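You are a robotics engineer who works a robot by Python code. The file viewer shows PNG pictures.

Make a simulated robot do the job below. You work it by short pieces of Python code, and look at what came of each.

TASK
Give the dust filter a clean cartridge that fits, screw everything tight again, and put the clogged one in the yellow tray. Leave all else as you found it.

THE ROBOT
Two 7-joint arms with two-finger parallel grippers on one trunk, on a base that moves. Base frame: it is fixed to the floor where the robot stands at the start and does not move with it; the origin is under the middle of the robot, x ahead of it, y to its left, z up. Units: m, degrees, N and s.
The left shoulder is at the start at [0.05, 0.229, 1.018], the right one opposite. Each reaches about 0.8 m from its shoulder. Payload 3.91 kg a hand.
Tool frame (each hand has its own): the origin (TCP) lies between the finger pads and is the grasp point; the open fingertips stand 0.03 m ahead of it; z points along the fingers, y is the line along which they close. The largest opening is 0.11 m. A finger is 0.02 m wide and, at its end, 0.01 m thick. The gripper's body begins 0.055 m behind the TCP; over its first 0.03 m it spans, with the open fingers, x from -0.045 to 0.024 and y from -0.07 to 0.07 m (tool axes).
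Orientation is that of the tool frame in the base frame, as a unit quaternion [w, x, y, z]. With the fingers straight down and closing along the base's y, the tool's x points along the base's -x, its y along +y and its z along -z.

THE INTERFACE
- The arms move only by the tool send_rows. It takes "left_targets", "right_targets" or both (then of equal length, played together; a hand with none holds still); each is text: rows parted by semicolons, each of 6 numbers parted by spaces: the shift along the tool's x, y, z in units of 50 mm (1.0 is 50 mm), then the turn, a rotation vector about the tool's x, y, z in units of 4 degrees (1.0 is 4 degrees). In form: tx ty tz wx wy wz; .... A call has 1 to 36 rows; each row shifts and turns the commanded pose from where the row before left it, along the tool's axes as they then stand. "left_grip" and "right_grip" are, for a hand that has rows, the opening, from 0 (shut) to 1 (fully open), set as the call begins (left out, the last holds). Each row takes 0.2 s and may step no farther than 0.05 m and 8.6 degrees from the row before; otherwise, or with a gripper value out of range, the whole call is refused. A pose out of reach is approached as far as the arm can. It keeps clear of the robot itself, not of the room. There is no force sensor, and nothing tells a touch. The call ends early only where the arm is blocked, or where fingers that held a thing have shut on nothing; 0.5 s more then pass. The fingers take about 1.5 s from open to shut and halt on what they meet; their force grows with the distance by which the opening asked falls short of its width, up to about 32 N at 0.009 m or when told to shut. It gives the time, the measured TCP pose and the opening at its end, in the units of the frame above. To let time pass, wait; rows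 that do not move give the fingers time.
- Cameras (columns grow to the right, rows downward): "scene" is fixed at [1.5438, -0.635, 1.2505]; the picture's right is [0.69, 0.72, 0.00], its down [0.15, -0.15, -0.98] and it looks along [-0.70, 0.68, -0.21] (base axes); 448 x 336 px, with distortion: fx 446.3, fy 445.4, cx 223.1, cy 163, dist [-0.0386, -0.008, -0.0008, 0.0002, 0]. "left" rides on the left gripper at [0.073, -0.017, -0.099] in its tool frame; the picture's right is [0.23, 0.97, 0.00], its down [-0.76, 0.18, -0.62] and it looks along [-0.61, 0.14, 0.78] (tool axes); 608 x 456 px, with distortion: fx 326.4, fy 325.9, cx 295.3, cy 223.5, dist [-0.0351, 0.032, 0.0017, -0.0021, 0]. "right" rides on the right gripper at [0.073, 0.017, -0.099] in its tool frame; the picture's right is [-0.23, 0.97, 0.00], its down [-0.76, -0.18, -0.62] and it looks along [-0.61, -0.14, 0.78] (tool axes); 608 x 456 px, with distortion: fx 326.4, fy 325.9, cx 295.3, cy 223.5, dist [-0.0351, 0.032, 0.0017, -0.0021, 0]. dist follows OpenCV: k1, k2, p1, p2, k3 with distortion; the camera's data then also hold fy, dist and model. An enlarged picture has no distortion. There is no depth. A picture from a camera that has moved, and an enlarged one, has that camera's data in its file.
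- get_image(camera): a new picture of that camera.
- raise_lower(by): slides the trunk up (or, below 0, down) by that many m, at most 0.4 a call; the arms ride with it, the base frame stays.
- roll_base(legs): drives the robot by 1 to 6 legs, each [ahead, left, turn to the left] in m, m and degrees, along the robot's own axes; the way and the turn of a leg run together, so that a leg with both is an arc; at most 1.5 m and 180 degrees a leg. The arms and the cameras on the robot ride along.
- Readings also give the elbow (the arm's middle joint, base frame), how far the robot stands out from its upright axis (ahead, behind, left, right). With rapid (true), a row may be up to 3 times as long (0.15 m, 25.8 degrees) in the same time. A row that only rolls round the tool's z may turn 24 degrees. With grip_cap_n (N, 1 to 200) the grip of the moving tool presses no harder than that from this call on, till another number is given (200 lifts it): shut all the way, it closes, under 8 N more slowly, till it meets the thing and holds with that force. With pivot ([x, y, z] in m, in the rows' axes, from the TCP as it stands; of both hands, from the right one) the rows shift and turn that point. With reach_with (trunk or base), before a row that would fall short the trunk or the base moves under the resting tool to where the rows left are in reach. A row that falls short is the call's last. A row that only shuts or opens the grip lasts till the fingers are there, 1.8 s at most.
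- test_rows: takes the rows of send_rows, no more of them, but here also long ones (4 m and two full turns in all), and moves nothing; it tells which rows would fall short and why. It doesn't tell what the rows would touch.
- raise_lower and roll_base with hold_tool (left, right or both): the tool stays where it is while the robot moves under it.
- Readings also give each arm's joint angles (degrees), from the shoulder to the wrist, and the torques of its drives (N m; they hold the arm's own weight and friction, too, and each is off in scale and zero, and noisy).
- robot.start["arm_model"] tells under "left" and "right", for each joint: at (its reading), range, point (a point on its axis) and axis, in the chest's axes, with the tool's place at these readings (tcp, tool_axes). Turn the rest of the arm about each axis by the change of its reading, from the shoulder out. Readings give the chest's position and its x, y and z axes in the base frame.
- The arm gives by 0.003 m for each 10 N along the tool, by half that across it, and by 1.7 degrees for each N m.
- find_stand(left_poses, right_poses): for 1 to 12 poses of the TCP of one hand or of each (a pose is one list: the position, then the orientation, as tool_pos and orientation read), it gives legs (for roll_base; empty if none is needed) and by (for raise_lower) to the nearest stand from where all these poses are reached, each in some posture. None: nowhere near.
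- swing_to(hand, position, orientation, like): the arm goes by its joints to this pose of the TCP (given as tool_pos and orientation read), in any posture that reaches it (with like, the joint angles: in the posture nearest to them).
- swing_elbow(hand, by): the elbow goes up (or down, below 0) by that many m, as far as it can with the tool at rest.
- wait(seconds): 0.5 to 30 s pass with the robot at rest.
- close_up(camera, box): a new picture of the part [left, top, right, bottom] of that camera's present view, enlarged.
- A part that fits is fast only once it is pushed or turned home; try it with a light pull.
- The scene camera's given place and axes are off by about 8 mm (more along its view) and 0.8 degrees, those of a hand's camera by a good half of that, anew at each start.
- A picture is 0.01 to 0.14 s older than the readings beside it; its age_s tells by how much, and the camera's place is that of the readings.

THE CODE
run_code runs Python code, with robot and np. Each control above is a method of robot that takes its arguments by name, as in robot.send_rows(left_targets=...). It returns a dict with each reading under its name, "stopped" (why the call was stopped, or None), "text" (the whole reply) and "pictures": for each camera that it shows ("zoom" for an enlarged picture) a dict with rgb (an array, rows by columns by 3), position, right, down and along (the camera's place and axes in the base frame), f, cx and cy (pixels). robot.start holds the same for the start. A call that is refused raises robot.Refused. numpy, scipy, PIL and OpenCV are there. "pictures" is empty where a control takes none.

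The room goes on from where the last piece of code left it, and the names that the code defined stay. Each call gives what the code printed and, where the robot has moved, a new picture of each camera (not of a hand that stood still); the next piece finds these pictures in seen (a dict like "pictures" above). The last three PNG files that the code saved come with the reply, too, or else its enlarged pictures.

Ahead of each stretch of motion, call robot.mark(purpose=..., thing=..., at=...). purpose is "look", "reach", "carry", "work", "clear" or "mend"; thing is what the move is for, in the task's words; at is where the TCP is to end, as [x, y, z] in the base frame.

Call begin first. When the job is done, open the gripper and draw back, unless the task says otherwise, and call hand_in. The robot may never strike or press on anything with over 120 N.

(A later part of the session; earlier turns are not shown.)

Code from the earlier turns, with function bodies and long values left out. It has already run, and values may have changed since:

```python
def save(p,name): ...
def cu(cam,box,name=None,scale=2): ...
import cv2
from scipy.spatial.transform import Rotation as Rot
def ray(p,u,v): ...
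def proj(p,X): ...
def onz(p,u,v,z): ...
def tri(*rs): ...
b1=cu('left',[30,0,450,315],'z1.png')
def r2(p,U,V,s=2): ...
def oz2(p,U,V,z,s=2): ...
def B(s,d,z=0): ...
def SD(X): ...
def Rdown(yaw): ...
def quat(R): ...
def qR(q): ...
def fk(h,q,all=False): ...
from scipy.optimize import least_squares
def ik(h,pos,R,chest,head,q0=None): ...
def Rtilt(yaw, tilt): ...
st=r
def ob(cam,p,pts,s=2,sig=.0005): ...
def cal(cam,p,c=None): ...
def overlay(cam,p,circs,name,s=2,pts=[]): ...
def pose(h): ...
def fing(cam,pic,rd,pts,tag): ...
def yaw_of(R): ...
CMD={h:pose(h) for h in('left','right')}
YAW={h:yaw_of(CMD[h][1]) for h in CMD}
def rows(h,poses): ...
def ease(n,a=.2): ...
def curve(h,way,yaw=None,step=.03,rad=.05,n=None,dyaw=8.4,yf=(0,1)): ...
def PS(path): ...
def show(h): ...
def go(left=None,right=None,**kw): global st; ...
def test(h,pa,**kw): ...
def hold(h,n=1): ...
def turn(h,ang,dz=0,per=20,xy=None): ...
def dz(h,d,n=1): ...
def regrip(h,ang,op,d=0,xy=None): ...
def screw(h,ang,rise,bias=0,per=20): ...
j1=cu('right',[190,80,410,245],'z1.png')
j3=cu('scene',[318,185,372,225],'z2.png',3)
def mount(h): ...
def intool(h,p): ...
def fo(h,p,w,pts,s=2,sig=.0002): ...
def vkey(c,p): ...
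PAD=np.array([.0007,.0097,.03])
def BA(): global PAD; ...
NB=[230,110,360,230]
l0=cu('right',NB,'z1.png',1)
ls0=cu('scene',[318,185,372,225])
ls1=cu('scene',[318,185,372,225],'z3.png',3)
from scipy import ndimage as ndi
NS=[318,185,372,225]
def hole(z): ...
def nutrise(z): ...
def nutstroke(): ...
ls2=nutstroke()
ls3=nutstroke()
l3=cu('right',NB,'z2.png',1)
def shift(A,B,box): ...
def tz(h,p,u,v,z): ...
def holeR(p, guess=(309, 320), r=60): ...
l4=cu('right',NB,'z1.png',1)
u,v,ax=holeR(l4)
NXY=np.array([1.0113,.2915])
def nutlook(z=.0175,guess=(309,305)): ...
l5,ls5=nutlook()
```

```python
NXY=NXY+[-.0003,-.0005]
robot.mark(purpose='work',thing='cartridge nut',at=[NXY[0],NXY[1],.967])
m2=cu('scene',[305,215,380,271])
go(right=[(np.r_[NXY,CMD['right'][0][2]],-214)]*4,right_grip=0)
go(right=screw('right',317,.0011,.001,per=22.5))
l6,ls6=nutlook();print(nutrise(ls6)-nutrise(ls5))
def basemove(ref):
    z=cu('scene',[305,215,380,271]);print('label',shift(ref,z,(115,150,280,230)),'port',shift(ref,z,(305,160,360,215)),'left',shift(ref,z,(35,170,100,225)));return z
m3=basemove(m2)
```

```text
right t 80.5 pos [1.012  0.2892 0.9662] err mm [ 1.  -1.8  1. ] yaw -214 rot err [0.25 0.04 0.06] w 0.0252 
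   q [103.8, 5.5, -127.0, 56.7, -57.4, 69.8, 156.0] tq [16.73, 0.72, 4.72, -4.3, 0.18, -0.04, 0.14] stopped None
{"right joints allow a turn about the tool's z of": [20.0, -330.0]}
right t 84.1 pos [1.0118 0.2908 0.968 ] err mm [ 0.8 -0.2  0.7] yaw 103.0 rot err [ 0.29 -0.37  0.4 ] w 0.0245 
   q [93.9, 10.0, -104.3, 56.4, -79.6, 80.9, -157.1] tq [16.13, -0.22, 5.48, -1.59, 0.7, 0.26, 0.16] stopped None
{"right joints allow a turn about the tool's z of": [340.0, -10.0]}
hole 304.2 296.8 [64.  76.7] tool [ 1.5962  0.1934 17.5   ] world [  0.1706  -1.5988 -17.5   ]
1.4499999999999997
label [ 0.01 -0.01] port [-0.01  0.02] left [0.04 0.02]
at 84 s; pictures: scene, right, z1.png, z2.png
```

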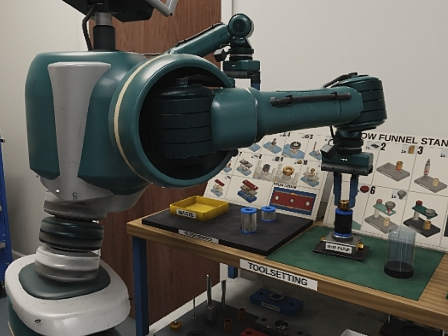

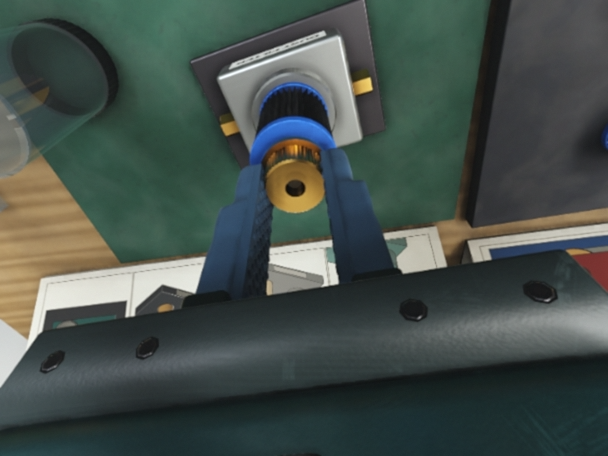

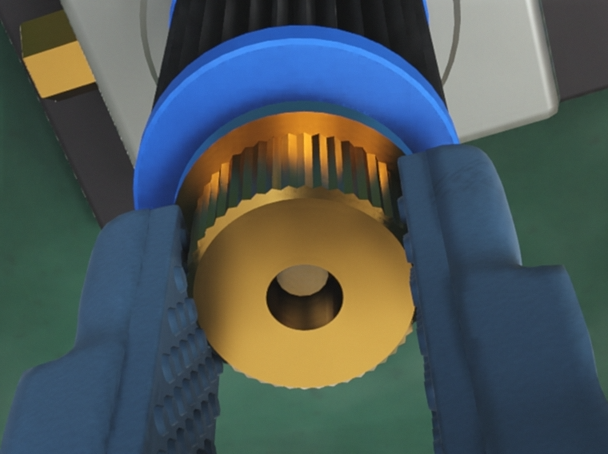

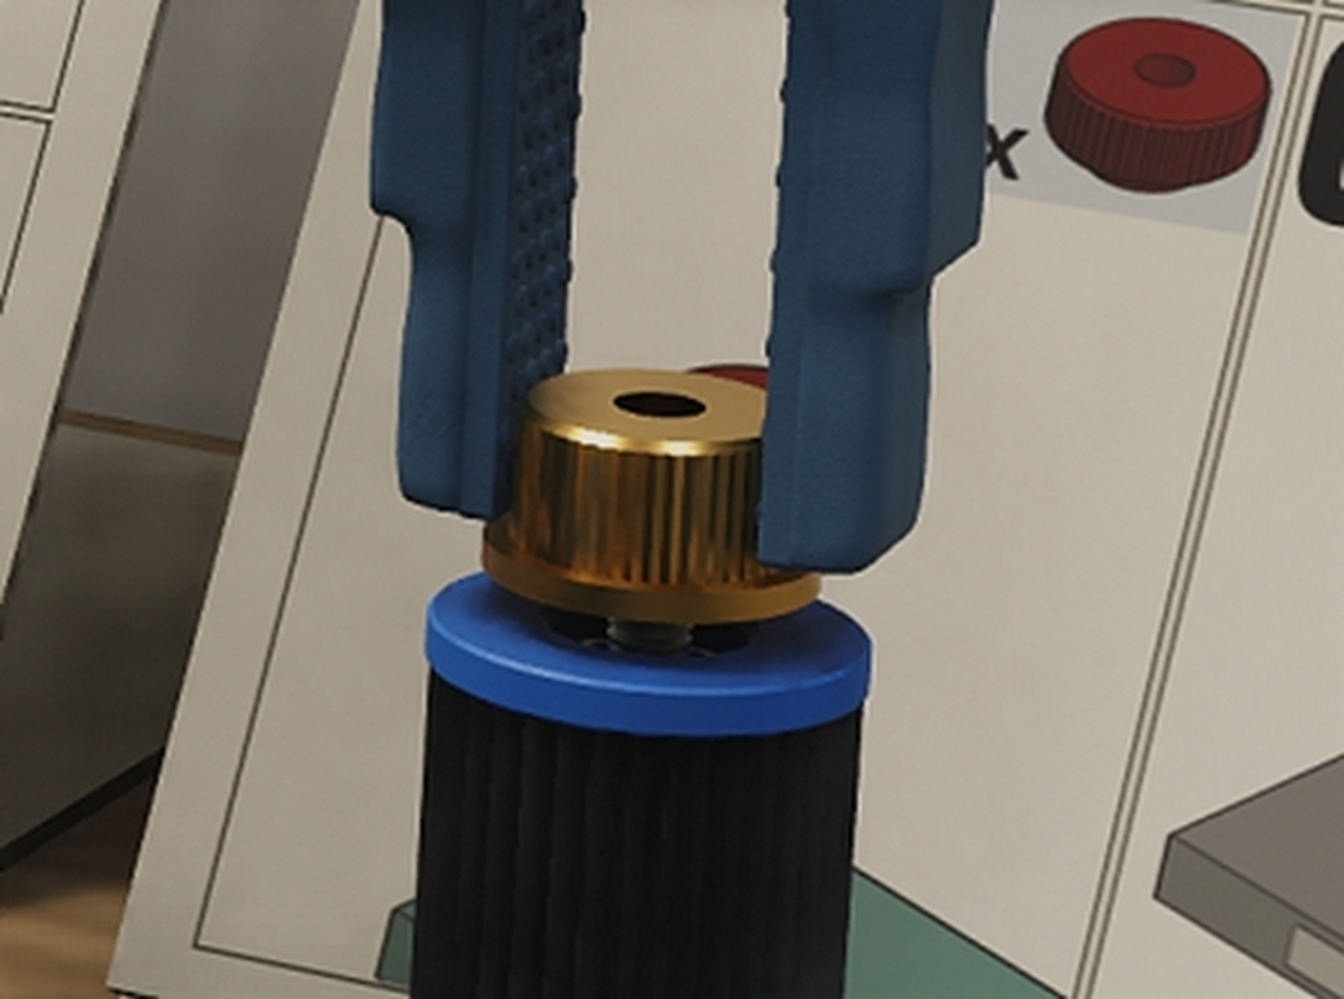

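```python
WAIT=B(.80,.07,1.03)
robot.mark(purpose='carry',thing='cartridge nut',at=WAIT.tolist())
go(right=dz('right',.003,2))
l7,ls7=nutlook();print(nutrise(ls7)-nutrise(ls6));m3=basemove(m2)
```

```text
right t 84.8 pos [1.0121 0.2896 0.9702] err mm [ 1.1 -1.4 -0.1] yaw 103.0 rot err [ 0.02 -0.16  0.24] w 0.0245 
   q [94.2, 10.2, -104.1, 56.6, -79.4, 81.3, -156.9] tq [17.36, 1.28, 5.42, -2.1, 0.22, 0.33, 0.17] stopped None
{"right joints allow a turn about the tool's z of": [340.0, -10.0]}
hole 304.3 297.1 [64.  76.6] tool [ 1.5543  0.1969 17.5   ] world [  0.1578  -1.5588 -17.5   ]
2.99
label [ 0.01 -0.01] port [-0.01  0.02] left [0.09 0.02]
at 85 s; pictures: scene, right, z1.png, z2.png
```

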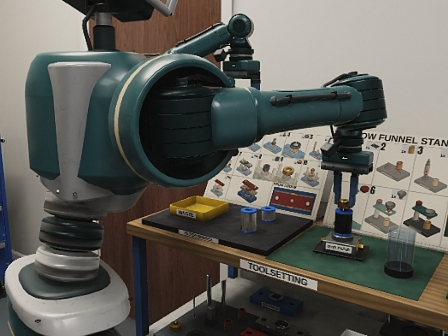

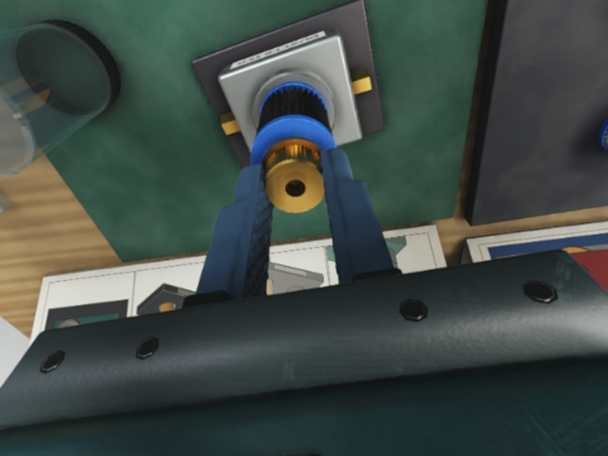

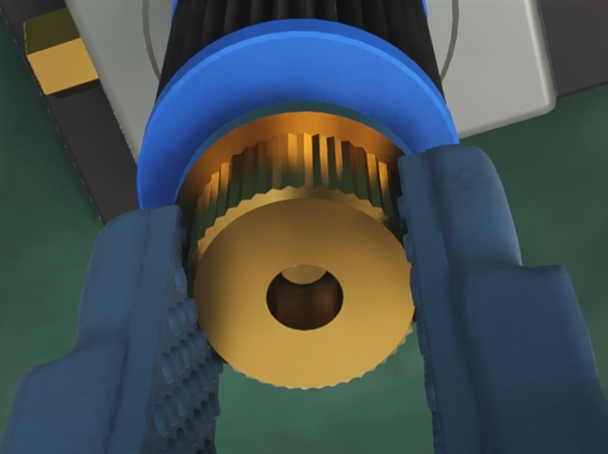

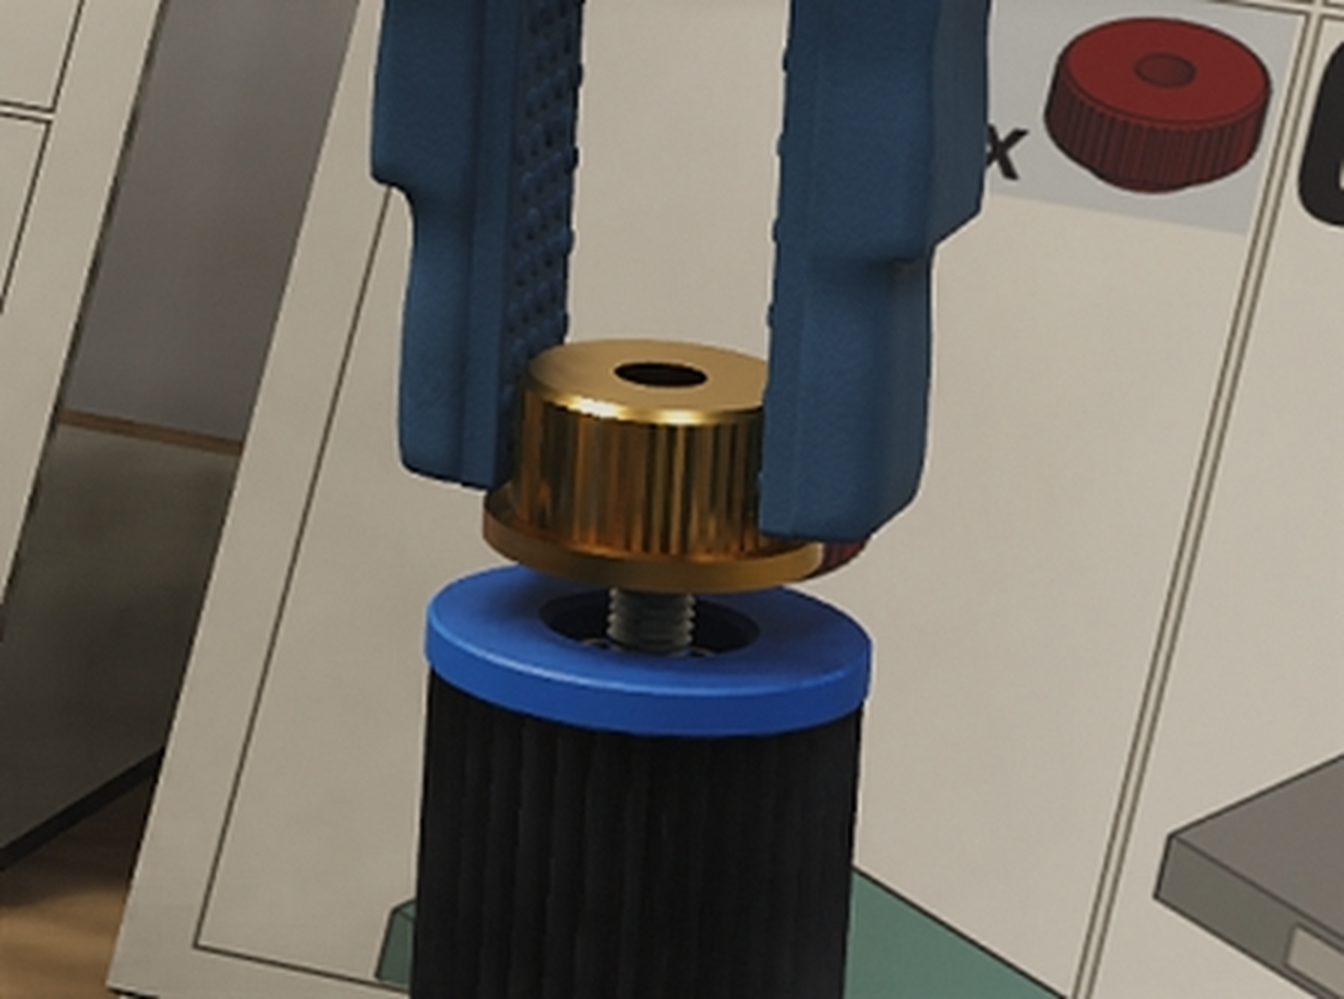

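```python
NUT_ON=CMD['right'][0].copy();print(NUT_ON)
TILT={'left':0.,'right':0.}
def PS(path):return [(e[0],Rtilt(e[1],e[2] if len(e)>2 else 0)) for e in path]
print('left now',pose('left')[0],CMD['left'][0],st['left_joint angles'],np.degrees(Rot.from_matrix(pose('left')[1]@Rdown(81.3).T).as_rotvec()))
LT=22;LY=55
AX=np.array([1.0107,.2904])
GL=np.r_[AX,.908]
ap=-Rtilt(LY,LT)[:,2]
paL=curve('left',[GL+ap*.10,GL],yaw=LY,rad=.06,n=22)
e=ease(22);paL=[(p,y,LT*min(1,k/.75)) for (p,y),k in zip(paL,e)]
paL=[(CMD['left'][0],YAW['left'],0)]*3+paL+[paL[-1]]
p=CMD['right'][0]
paR=[(p+[0,0,d],103) for d in(.004,.009,.015)]
old=CMD['right'];CMD['right']=(paR[-1][0],old[1])
paR+=curve('right',[[p[0],p[1],1.025],WAIT],rad=.03,n=12,yaw=90);CMD['right']=old
paR+=[paR[-1]]*(len(paL)-len(paR))
print(robot.test_rows(left_targets=rows('left',PS(paL)),right_targets=rows('right',PS(paR)))['text'])
ch=np.array(st['chest position'])
print(ik('left',GL,Rtilt(LY,LT),ch,81.3),ik('left',GL+[0,0,.1],Rtilt(LY,LT),ch,81.3),ik('right',WAIT,Rdown(90),ch,81.3))
for y in(55,75,95):print(ik('left',B(.16,.165,.88),Rtilt(y,LT),ch,81.3),ik('left',[.7834,.198,.876],Rtilt(y,LT),ch,81.3))
```

```text
[1.011  0.291  0.9703]
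left now [0.7029 0.2443 1.1786] [0.7022 0.244  1.1791] [101.2, 40.3, -72.5, 84.8, 97.0, -115.2, 47.5] [0.     0.     0.1015]
every row is in reach
(array([ 77. ,   0.5, -88.8,  60. ,  65.1, -66.4,  37. ]), 0.0, array([0.2449, 0.0409, 1.1173])) (array([ 86.3,   1.7, -84.3,  64. ,  71.1, -75.6,  36.9]), 0.0, array([0.2414, 0.0504, 1.1685])) (array([  92.2,   40.4,  -87.5,   67.2,  -90. ,   94.3, -161.9]), 0.0, array([ 0.8123, -0.2297,  1.1973]))
(array([ 68. ,  76. , -89.9, 111.6,  71.3, -50.9,  14.1]), 0.0, array([-0.1238, -0.0496,  1.1513])) (array([ 66.5,  46.4, -87.5, 112.5,  53.9, -66.6,  44.9]), 0.0, array([-0.0013,  0.0345,  1.0965]))
(array([ 68.4,  74.4, -90.9, 114.9,  59.6, -56. ,  43.3]), 0.0, array([-0.1187, -0.0435,  1.1487])) (array([ 69.7,  42.9, -91.8, 113. ,  49.2, -73.2,  70.1]), 0.0, array([0.0179, 0.0444, 1.1027]))
(array([ 69.5,  71.2, -92. , 116.2,  52.9, -64.5,  68.8]), 0.0, array([-0.1073, -0.0308,  1.1444])) (array([ 73.1,  38.3, -95.7, 111.2,  49.2, -80.4,  92.8]), 0.0, array([0.0431, 0.0546, 1.1104]))
at 85 s; pictures: scene
```

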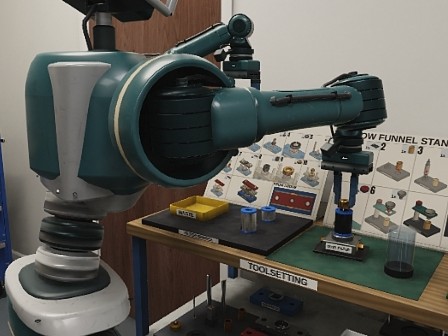

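```python
robot.mark(purpose='carry',thing='cartridge nut',at=WAIT.tolist())
ok=go(right=paR[:15])
m3=basemove(m2)
if ok and st['right_width']>.02:
    robot.mark(purpose='reach',thing='clogged cartridge',at=GL.tolist())
    go(left=paL[3:],left_grip=.7)
n1=cu('left',[170,110,440,312],'z1.png');n2=cu('scene',[305,185,385,245],'z2.png',3)
```

```text
right t 88.3 pos [1.2373 0.2469 1.0308] err mm [ 0.9 -1.6  0.8] yaw 90.0 rot err [ 0.24 -0.08  0.32] w 0.0245 
   q [101.5, 40.0, -104.1, 67.5, -79.5, 87.1, -163.0] tq [15.89, -0.14, 5.92, -2.32, 0.08, 0.09, 0.18] stopped None
{"right joints allow a turn about the tool's z of": [340.0, -10.0]}
label [-0.   -0.01] port [ 0.02 -0.09] left [-0.   -0.08]
left t 93.1 pos [1.0111 0.2915 0.9099] err mm [0.4 1.1 1.9] yaw 55.0 rot err [ 0.15 -0.16  0.21] w 0.0771 
   q [80.5, 0.5, -94.9, 60.3, 70.3, -63.1, 38.7] tq [16.12, 0.19, 4.92, 0.6, -0.49, 0.45, -0.05] stopped None
{"left joints allow a turn about the tool's z of": [210.0, -140.0]}
at 93 s; pictures: scene, right, left, z1.png, z2.png
```

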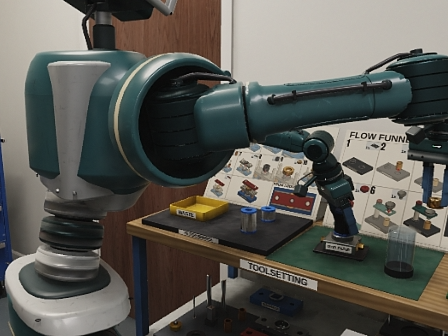

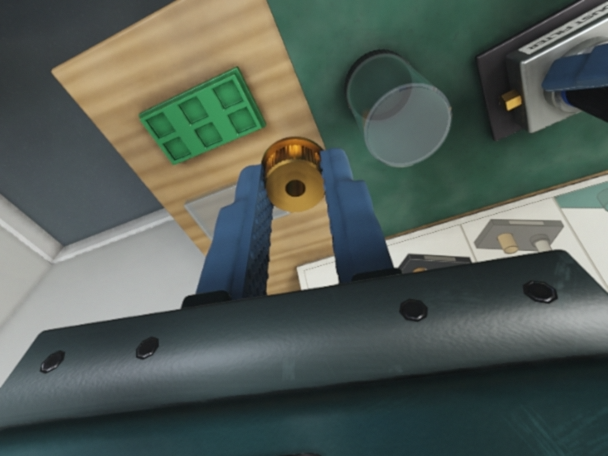

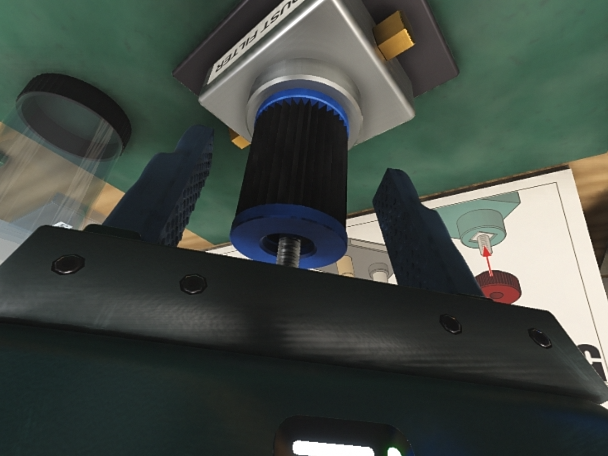

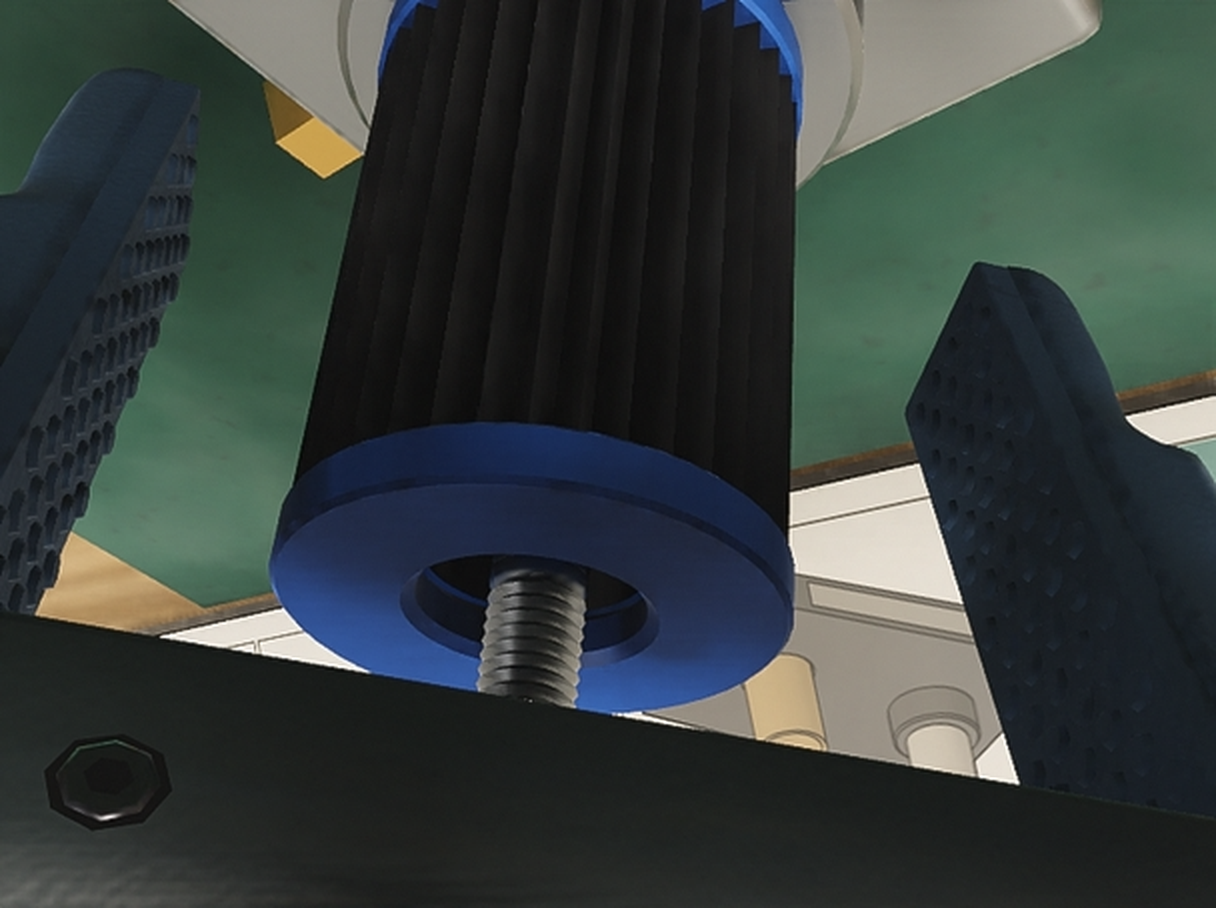

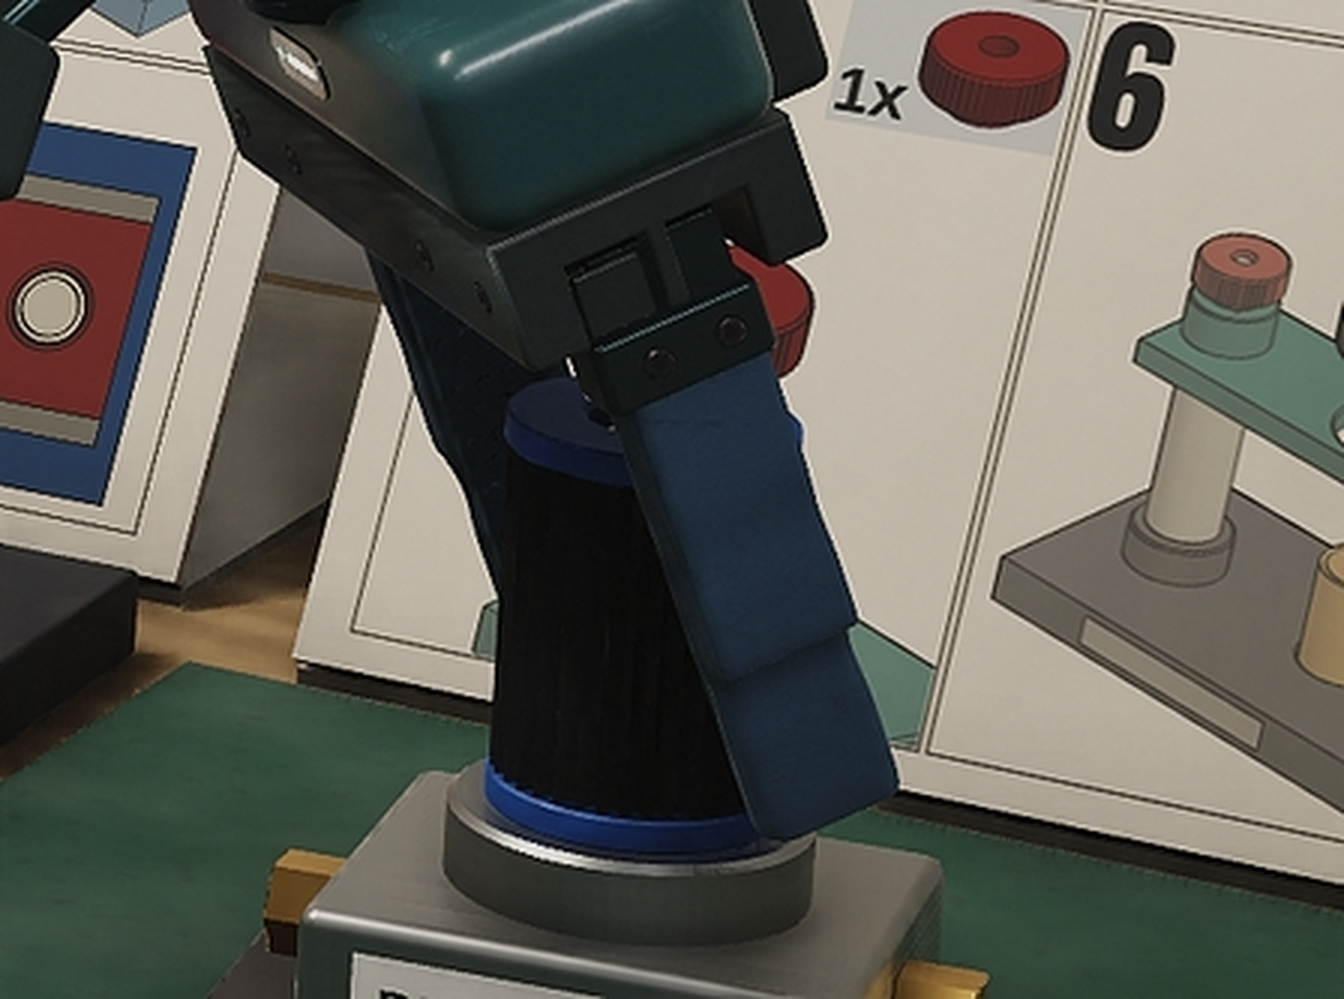

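```python
def fitcircle(h,p,pts,rad,up,x0,s=2):
    # centre (tool frame) of a level circle of known radius from rim pixels
    q=cal(h,intool(h,p));rs=[r2(q,U,V,s) for U,V in pts]
    def f(c):return [np.linalg.norm(o+d*((c-o)@up)/(d@up)-c)-rad for o,d in rs]
    r=least_squares(f,np.array(x0,float),x_scale=.001);return r.x,np.abs(r.fun).max()
RL=Rtilt(LY,LT);upL=RL.T@[0,0,1.]
q=cal('left',intool('left',n1))
print('pad corners',(proj(q,np.array([[sx*PAD[1],sy*(.0771/2+PAD[0]),.03] for sx,sy in[(1,-1),(1,1),(-1,1)]]))+.5)*2-.5)
c,e=fitcircle('left',n1,[(271,570),(300,517),(400,480),(500,475),(600,487),(700,520),(780,580),(792,620),(760,676),(680,706),(350,667),(290,620)],.0208,upL,[-.006,0,-.016])
print(c*1000,e*1000,RL@c*1000)
o,d=r2(q,530,608);X=o+d*((c-o)@upL)/(d@upL);print('bore',X*1000)
n3=cu('left',[220,40,390,168],'z1.png')
```

```text
pad corners [[197.2668  88.3065]
 [976.0979 262.8807]
 [906.2568 412.2766]]
[ -6.0012  -2.5442 -17.3975] 0.44556933690347716 [ 1.5375 -2.2399 18.3788]
bore [ -5.0547  -2.677  -17.78  ]
at 93 s; pictures: z1.png
```

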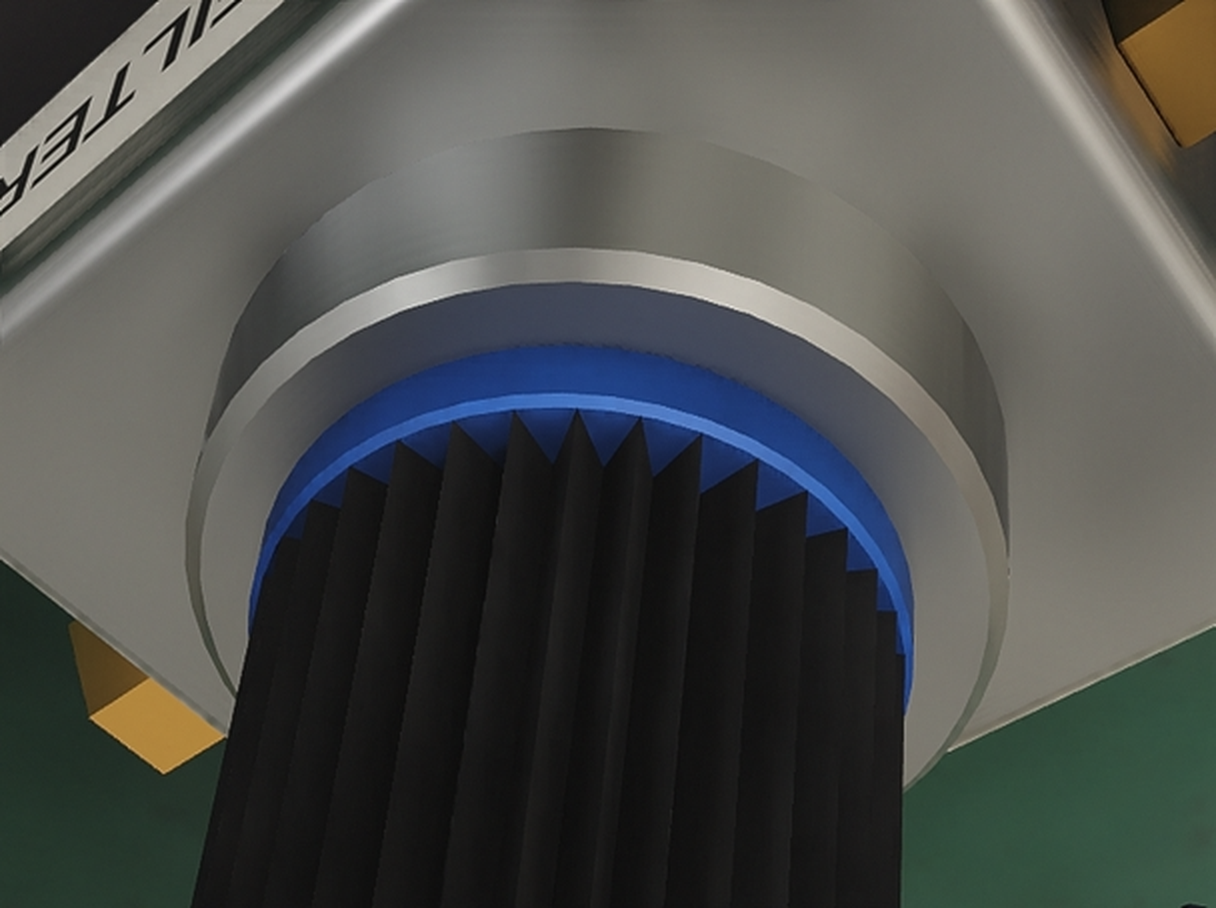

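```python
GL=GL+[.0017,-.0017,0]
robot.mark(purpose='reach',thing='clogged cartridge',at=GL.tolist())
go(left=[(GL,LY,LT)]*7,left_grip=0,grip_cap_n=16)
LB=[170,50,440,275]
o1=cu('left',LB,'z1.png')
print(st['right_width'])
```

```text
left t 95.0 pos [1.0114 0.2897 0.9093] err mm [-1.   1.   1.3] yaw 55 rot err [ 0.1  -0.06  0.22] w 0.0413 
   q [80.5, 0.3, -94.9, 60.3, 70.2, -63.3, 39.0] tq [16.75, -0.14, 5.06, 0.63, -0.45, 0.41, -0.05] stopped None
{"left joints allow a turn about the tool's z of": [210.0, -140.0]}
0.0245
at 95 s; pictures: scene, left, z1.png
```

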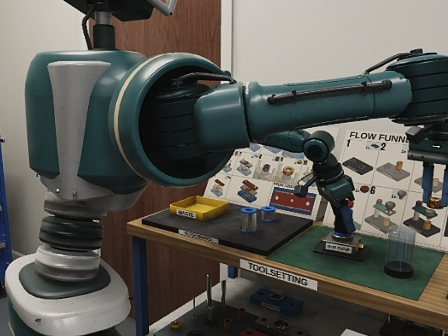

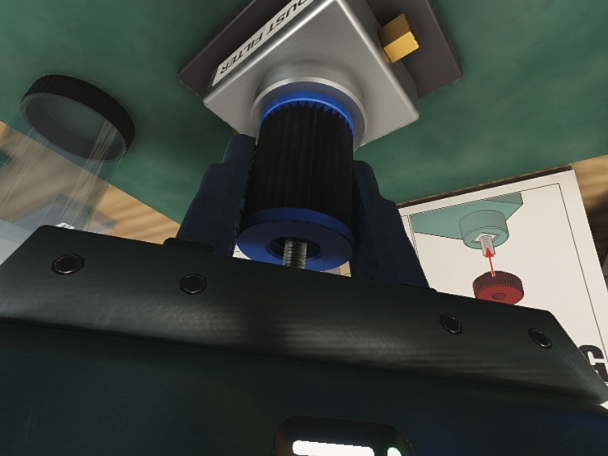

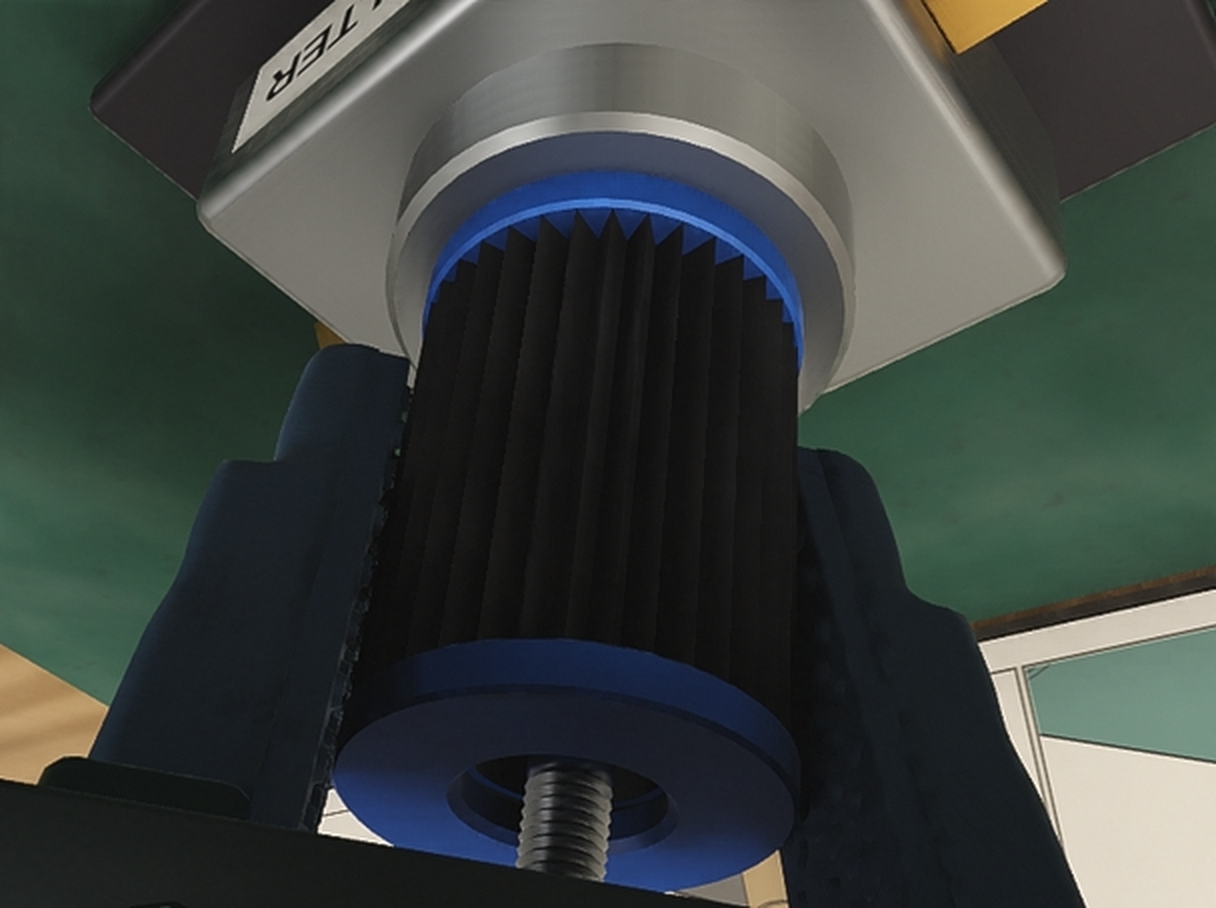

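```python
# tray corners
tq=cal('left',b1)
tc=[oz2(tq,*q,.862) for q in[(378,325),(845,335),(820,688),(462,683)]];print(tc);TRAY=np.mean(tc,0);print(TRAY,SD(TRAY))
robot.mark(purpose='carry',thing='clogged cartridge',at=[TRAY[0],TRAY[1],.878])
go(left=[(GL+[0,0,d],LY,LT) for d in(.002,.005,.008)])
z=cu('scene',[305,215,380,271],'z2.png');s=shift(m2,z,(115,150,280,230));print(s)
o2=cu('left',LB,'z1.png')
```

```text
[array([0.5313, 0.13  , 0.862 ]), array([0.5039, 0.254 , 0.862 ]), array([0.6283, 0.2818, 0.862 ]), array([0.657 , 0.1568, 0.862 ])]
[0.5801 0.2056 0.862 ] [0.149  0.1634 0.862 ]
left t 96.0 pos [1.0123 0.2906 0.9166] err mm [-0.1  1.9  0.6] yaw 55 rot err [ 0.21 -0.03  0.29] w 0.041 
   q [81.1, 0.3, -94.3, 60.5, 70.5, -64.1, 38.9] tq [16.89, -0.66, 5.59, 1.0, -0.28, 0.52, 0.0] stopped None
{"left joints allow a turn about the tool's z of": [210.0, -140.0]}
[-0.02  0.02]
at 96 s; pictures: scene, left, z2.png, z1.png
```

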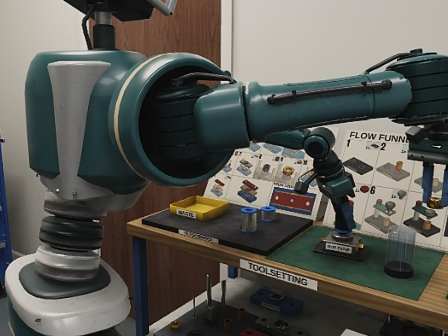

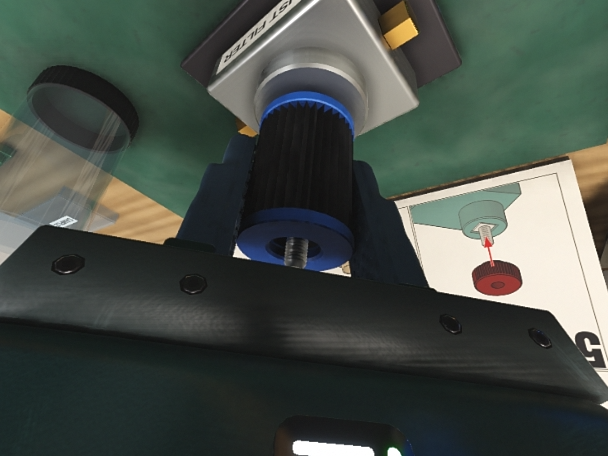

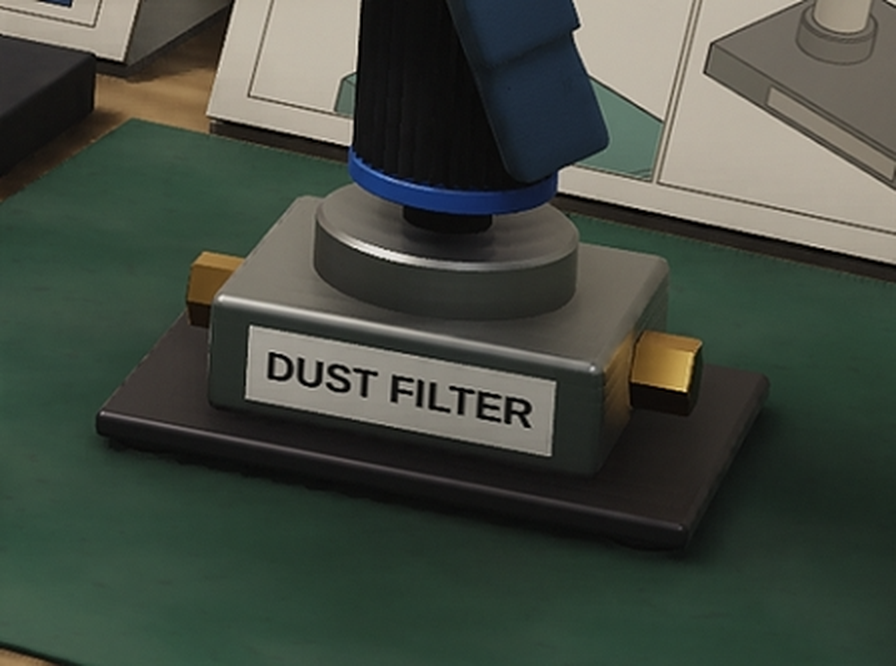

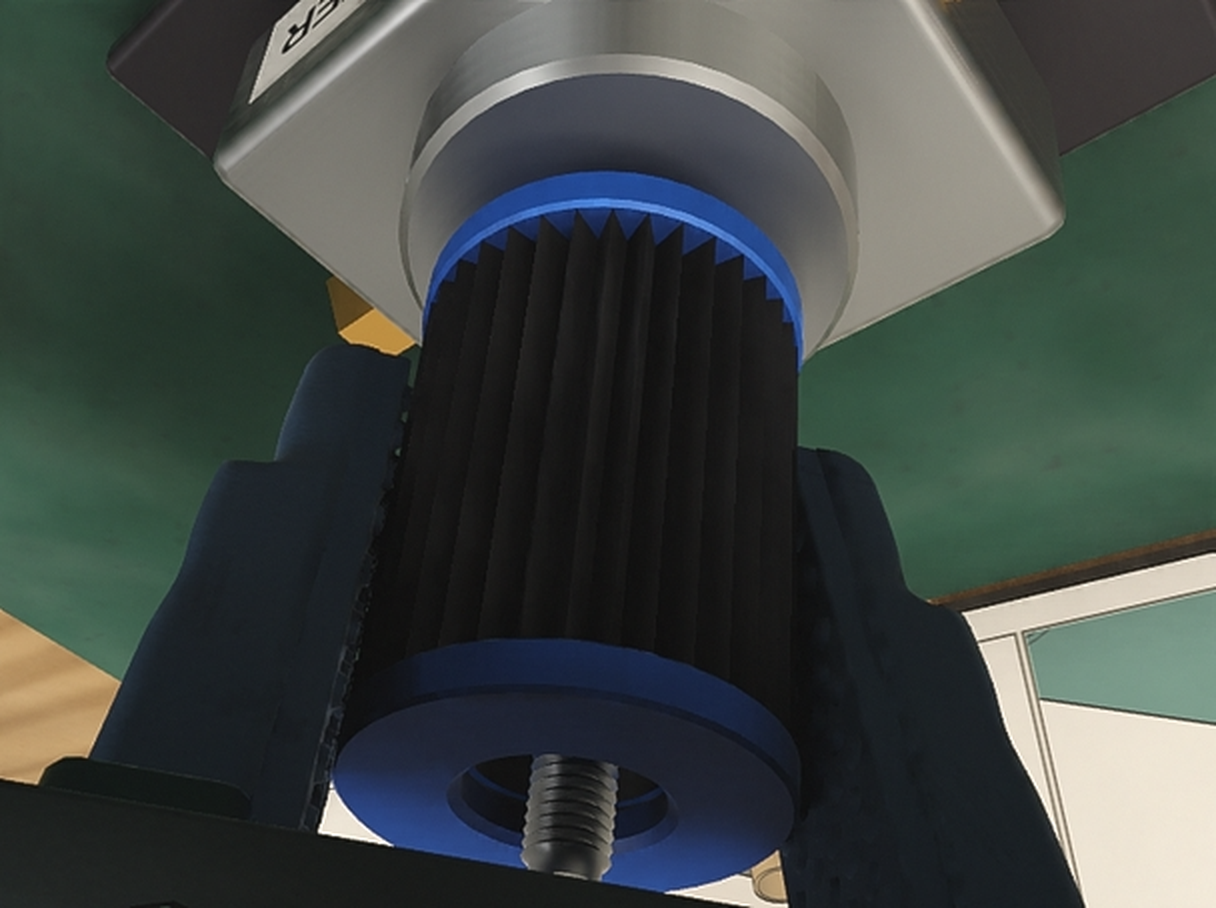

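```python
def lcurve(way,**kw):return [(p,y,LT) for p,y in curve('left',way,**kw)]
def chain(h,first,fn):
    old=CMD[h],YAW[h];CMD[h]=PS(first)[-1];YAW[h]=first[-1][1]
    try:rest=fn()
    finally:CMD[h],YAW[h]=old
    return first+rest
TP=np.array([TRAY[0],TRAY[1],.8785])
pa=chain('left',[(GL+[0,0,d],LY,LT) for d in(.014,.023,.035,.049,.064,.079)],
   lambda:lcurve([GL+[0,0,.118],[TP[0],TP[1],.965],TP+[0,0,.007]],yaw=85,rad=.04,step=.035,yf=(.1,.9)))
pa+=[(TP+[0,0,.003],85,LT),(TP,85,LT)]
test('left',pa)
go(left=pa)
p1=cu('left',[130,20,480,282],'z1.png');p2=cu('scene',[160,170,250,237],'z2.png');p3=cu('scene',[308,198,382,254],'z3.png')
```

```text
26 every row is in reach
left t 101.4 pos [0.5818 0.2056 0.8807] err mm [ 1.7 -0.   2.2] yaw 85 rot err [0.2  0.3  0.02] w 0.041 
   q [75.7, 74.5, -99.3, 116.3, 56.2, -57.9, 56.8] tq [7.89, 1.88, 4.6, 1.01, -0.44, 0.23, 0.05] stopped None
{"left joints allow a turn about the tool's z of": [240.0, -120.0]}
at 101 s; pictures: scene, left, z1.png, z2.png, z3.png
```

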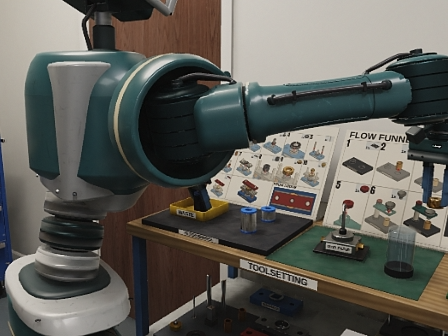

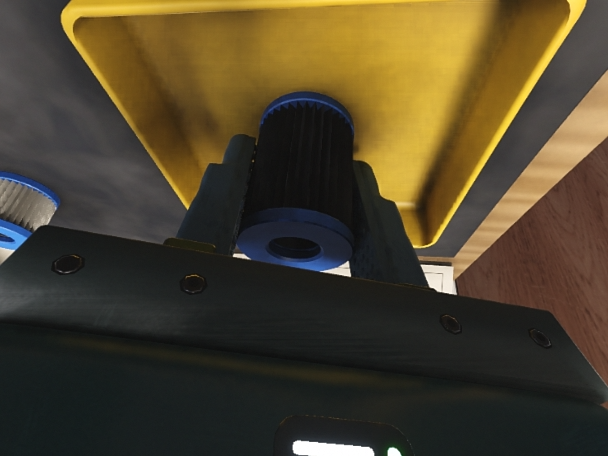

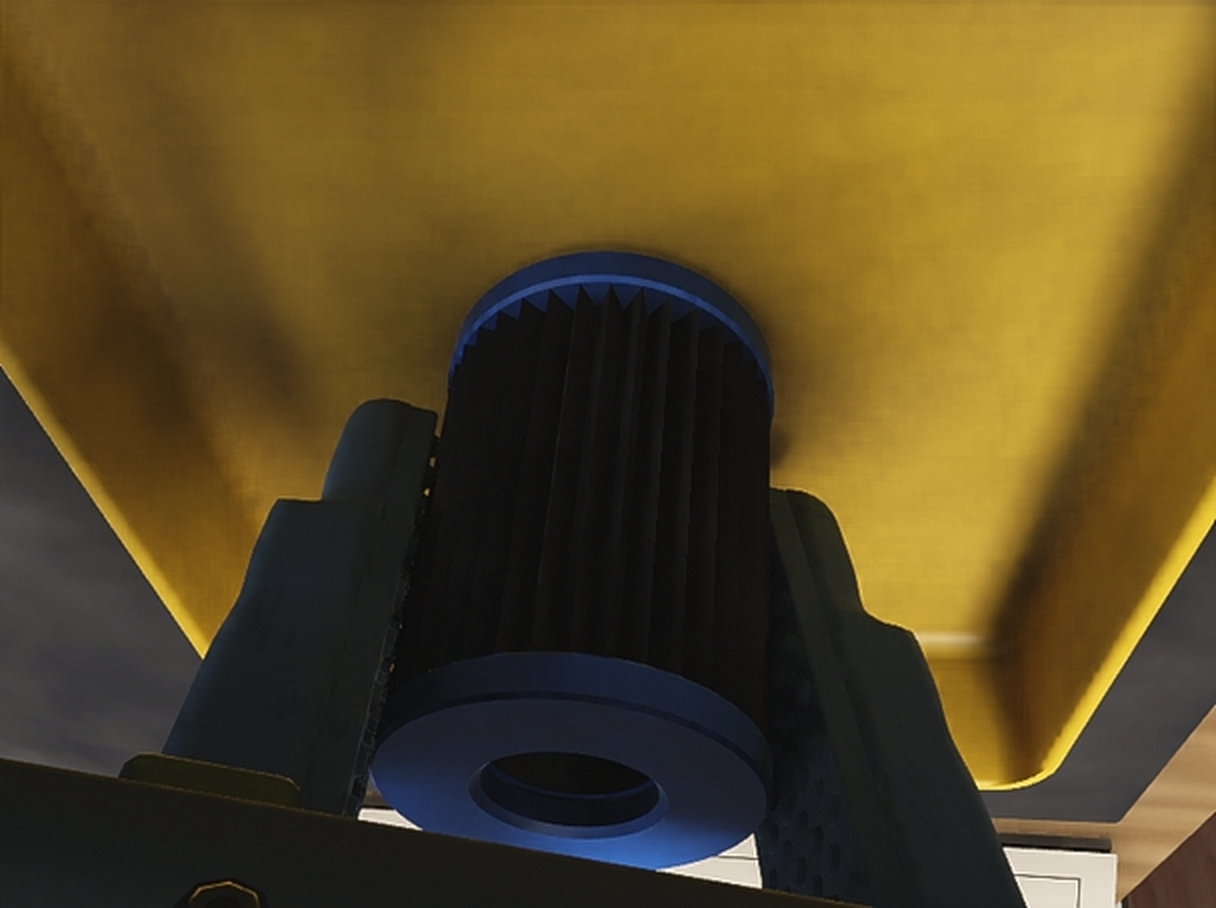

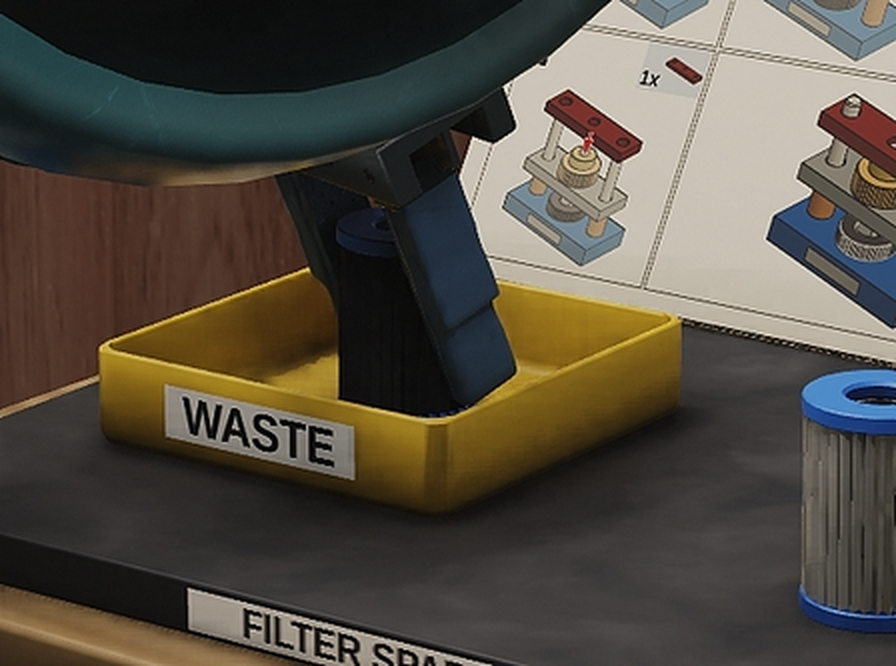

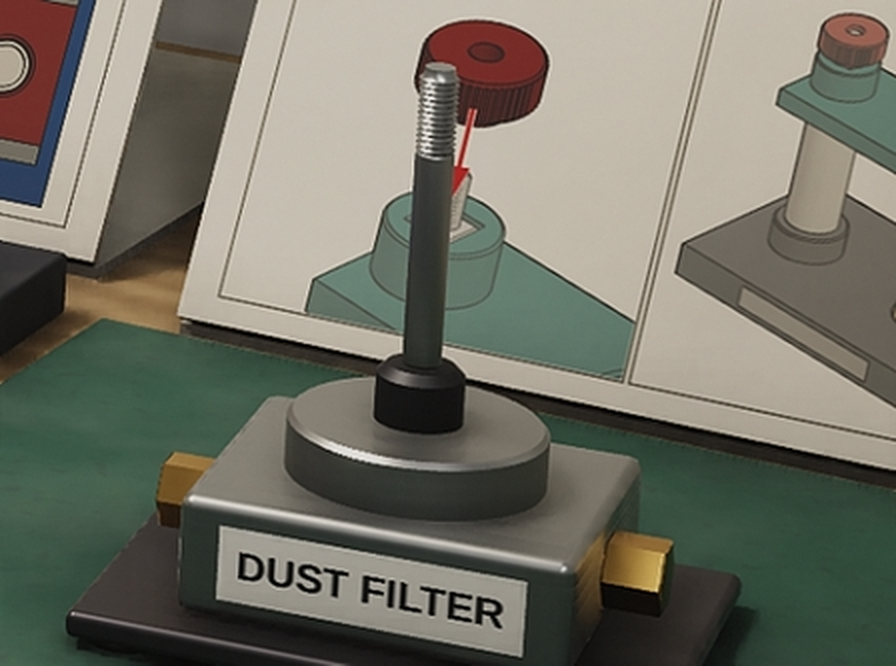

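```python
robot.mark(purpose='clear',thing='clogged cartridge',at=TP.tolist())
go(left=[(TP,85,LT)],left_grip=.66)
SP=np.array([.7832,.1975,.8765]);SY=72
robot.mark(purpose='reach',thing='clean cartridge',at=SP.tolist())
pa=lcurve([TP-Rtilt(85,LT)[:,2]*.085,SP-Rtilt(SY,LT)[:,2]*.085,SP],yaw=SY,rad=.04,step=.028,yf=(.2,.8));pa+=[pa[-1]]
if st['left_width']>.065:go(left=pa)
q1=cu('left',LB,'z1.png');q2=cu('scene',[160,160,290,257],'z2.png')
```

```text
left t 102.2 pos [0.5809 0.2071 0.8797] err mm [0.8 1.5 1.2] yaw 85 rot err [-0.3  -0.04  0.2 ] w 0.0734 
   q [75.6, 74.5, -99.3, 116.0, 56.8, -57.5, 56.4] tq [9.93, 3.11, 5.56, 1.64, -0.35, 0.22, -0.04] stopped None
{"left joints allow a turn about the tool's z of": [240.0, -120.0]}
left t 105.6 pos [0.784  0.1985 0.8772] err mm [0.8 1.  0.7] yaw 72.0 rot err [ 0.12 -0.12 -0.26] w 0.0734 
   q [76.4, 43.0, -99.5, 113.0, 51.9, -68.0, 69.8] tq [12.16, 0.78, 5.62, 1.75, -0.6, 0.26, 0.06] stopped None
{"left joints allow a turn about the tool's z of": [270.0, -170.0]}
at 106 s; pictures: scene, left, z1.png, z2.png
```

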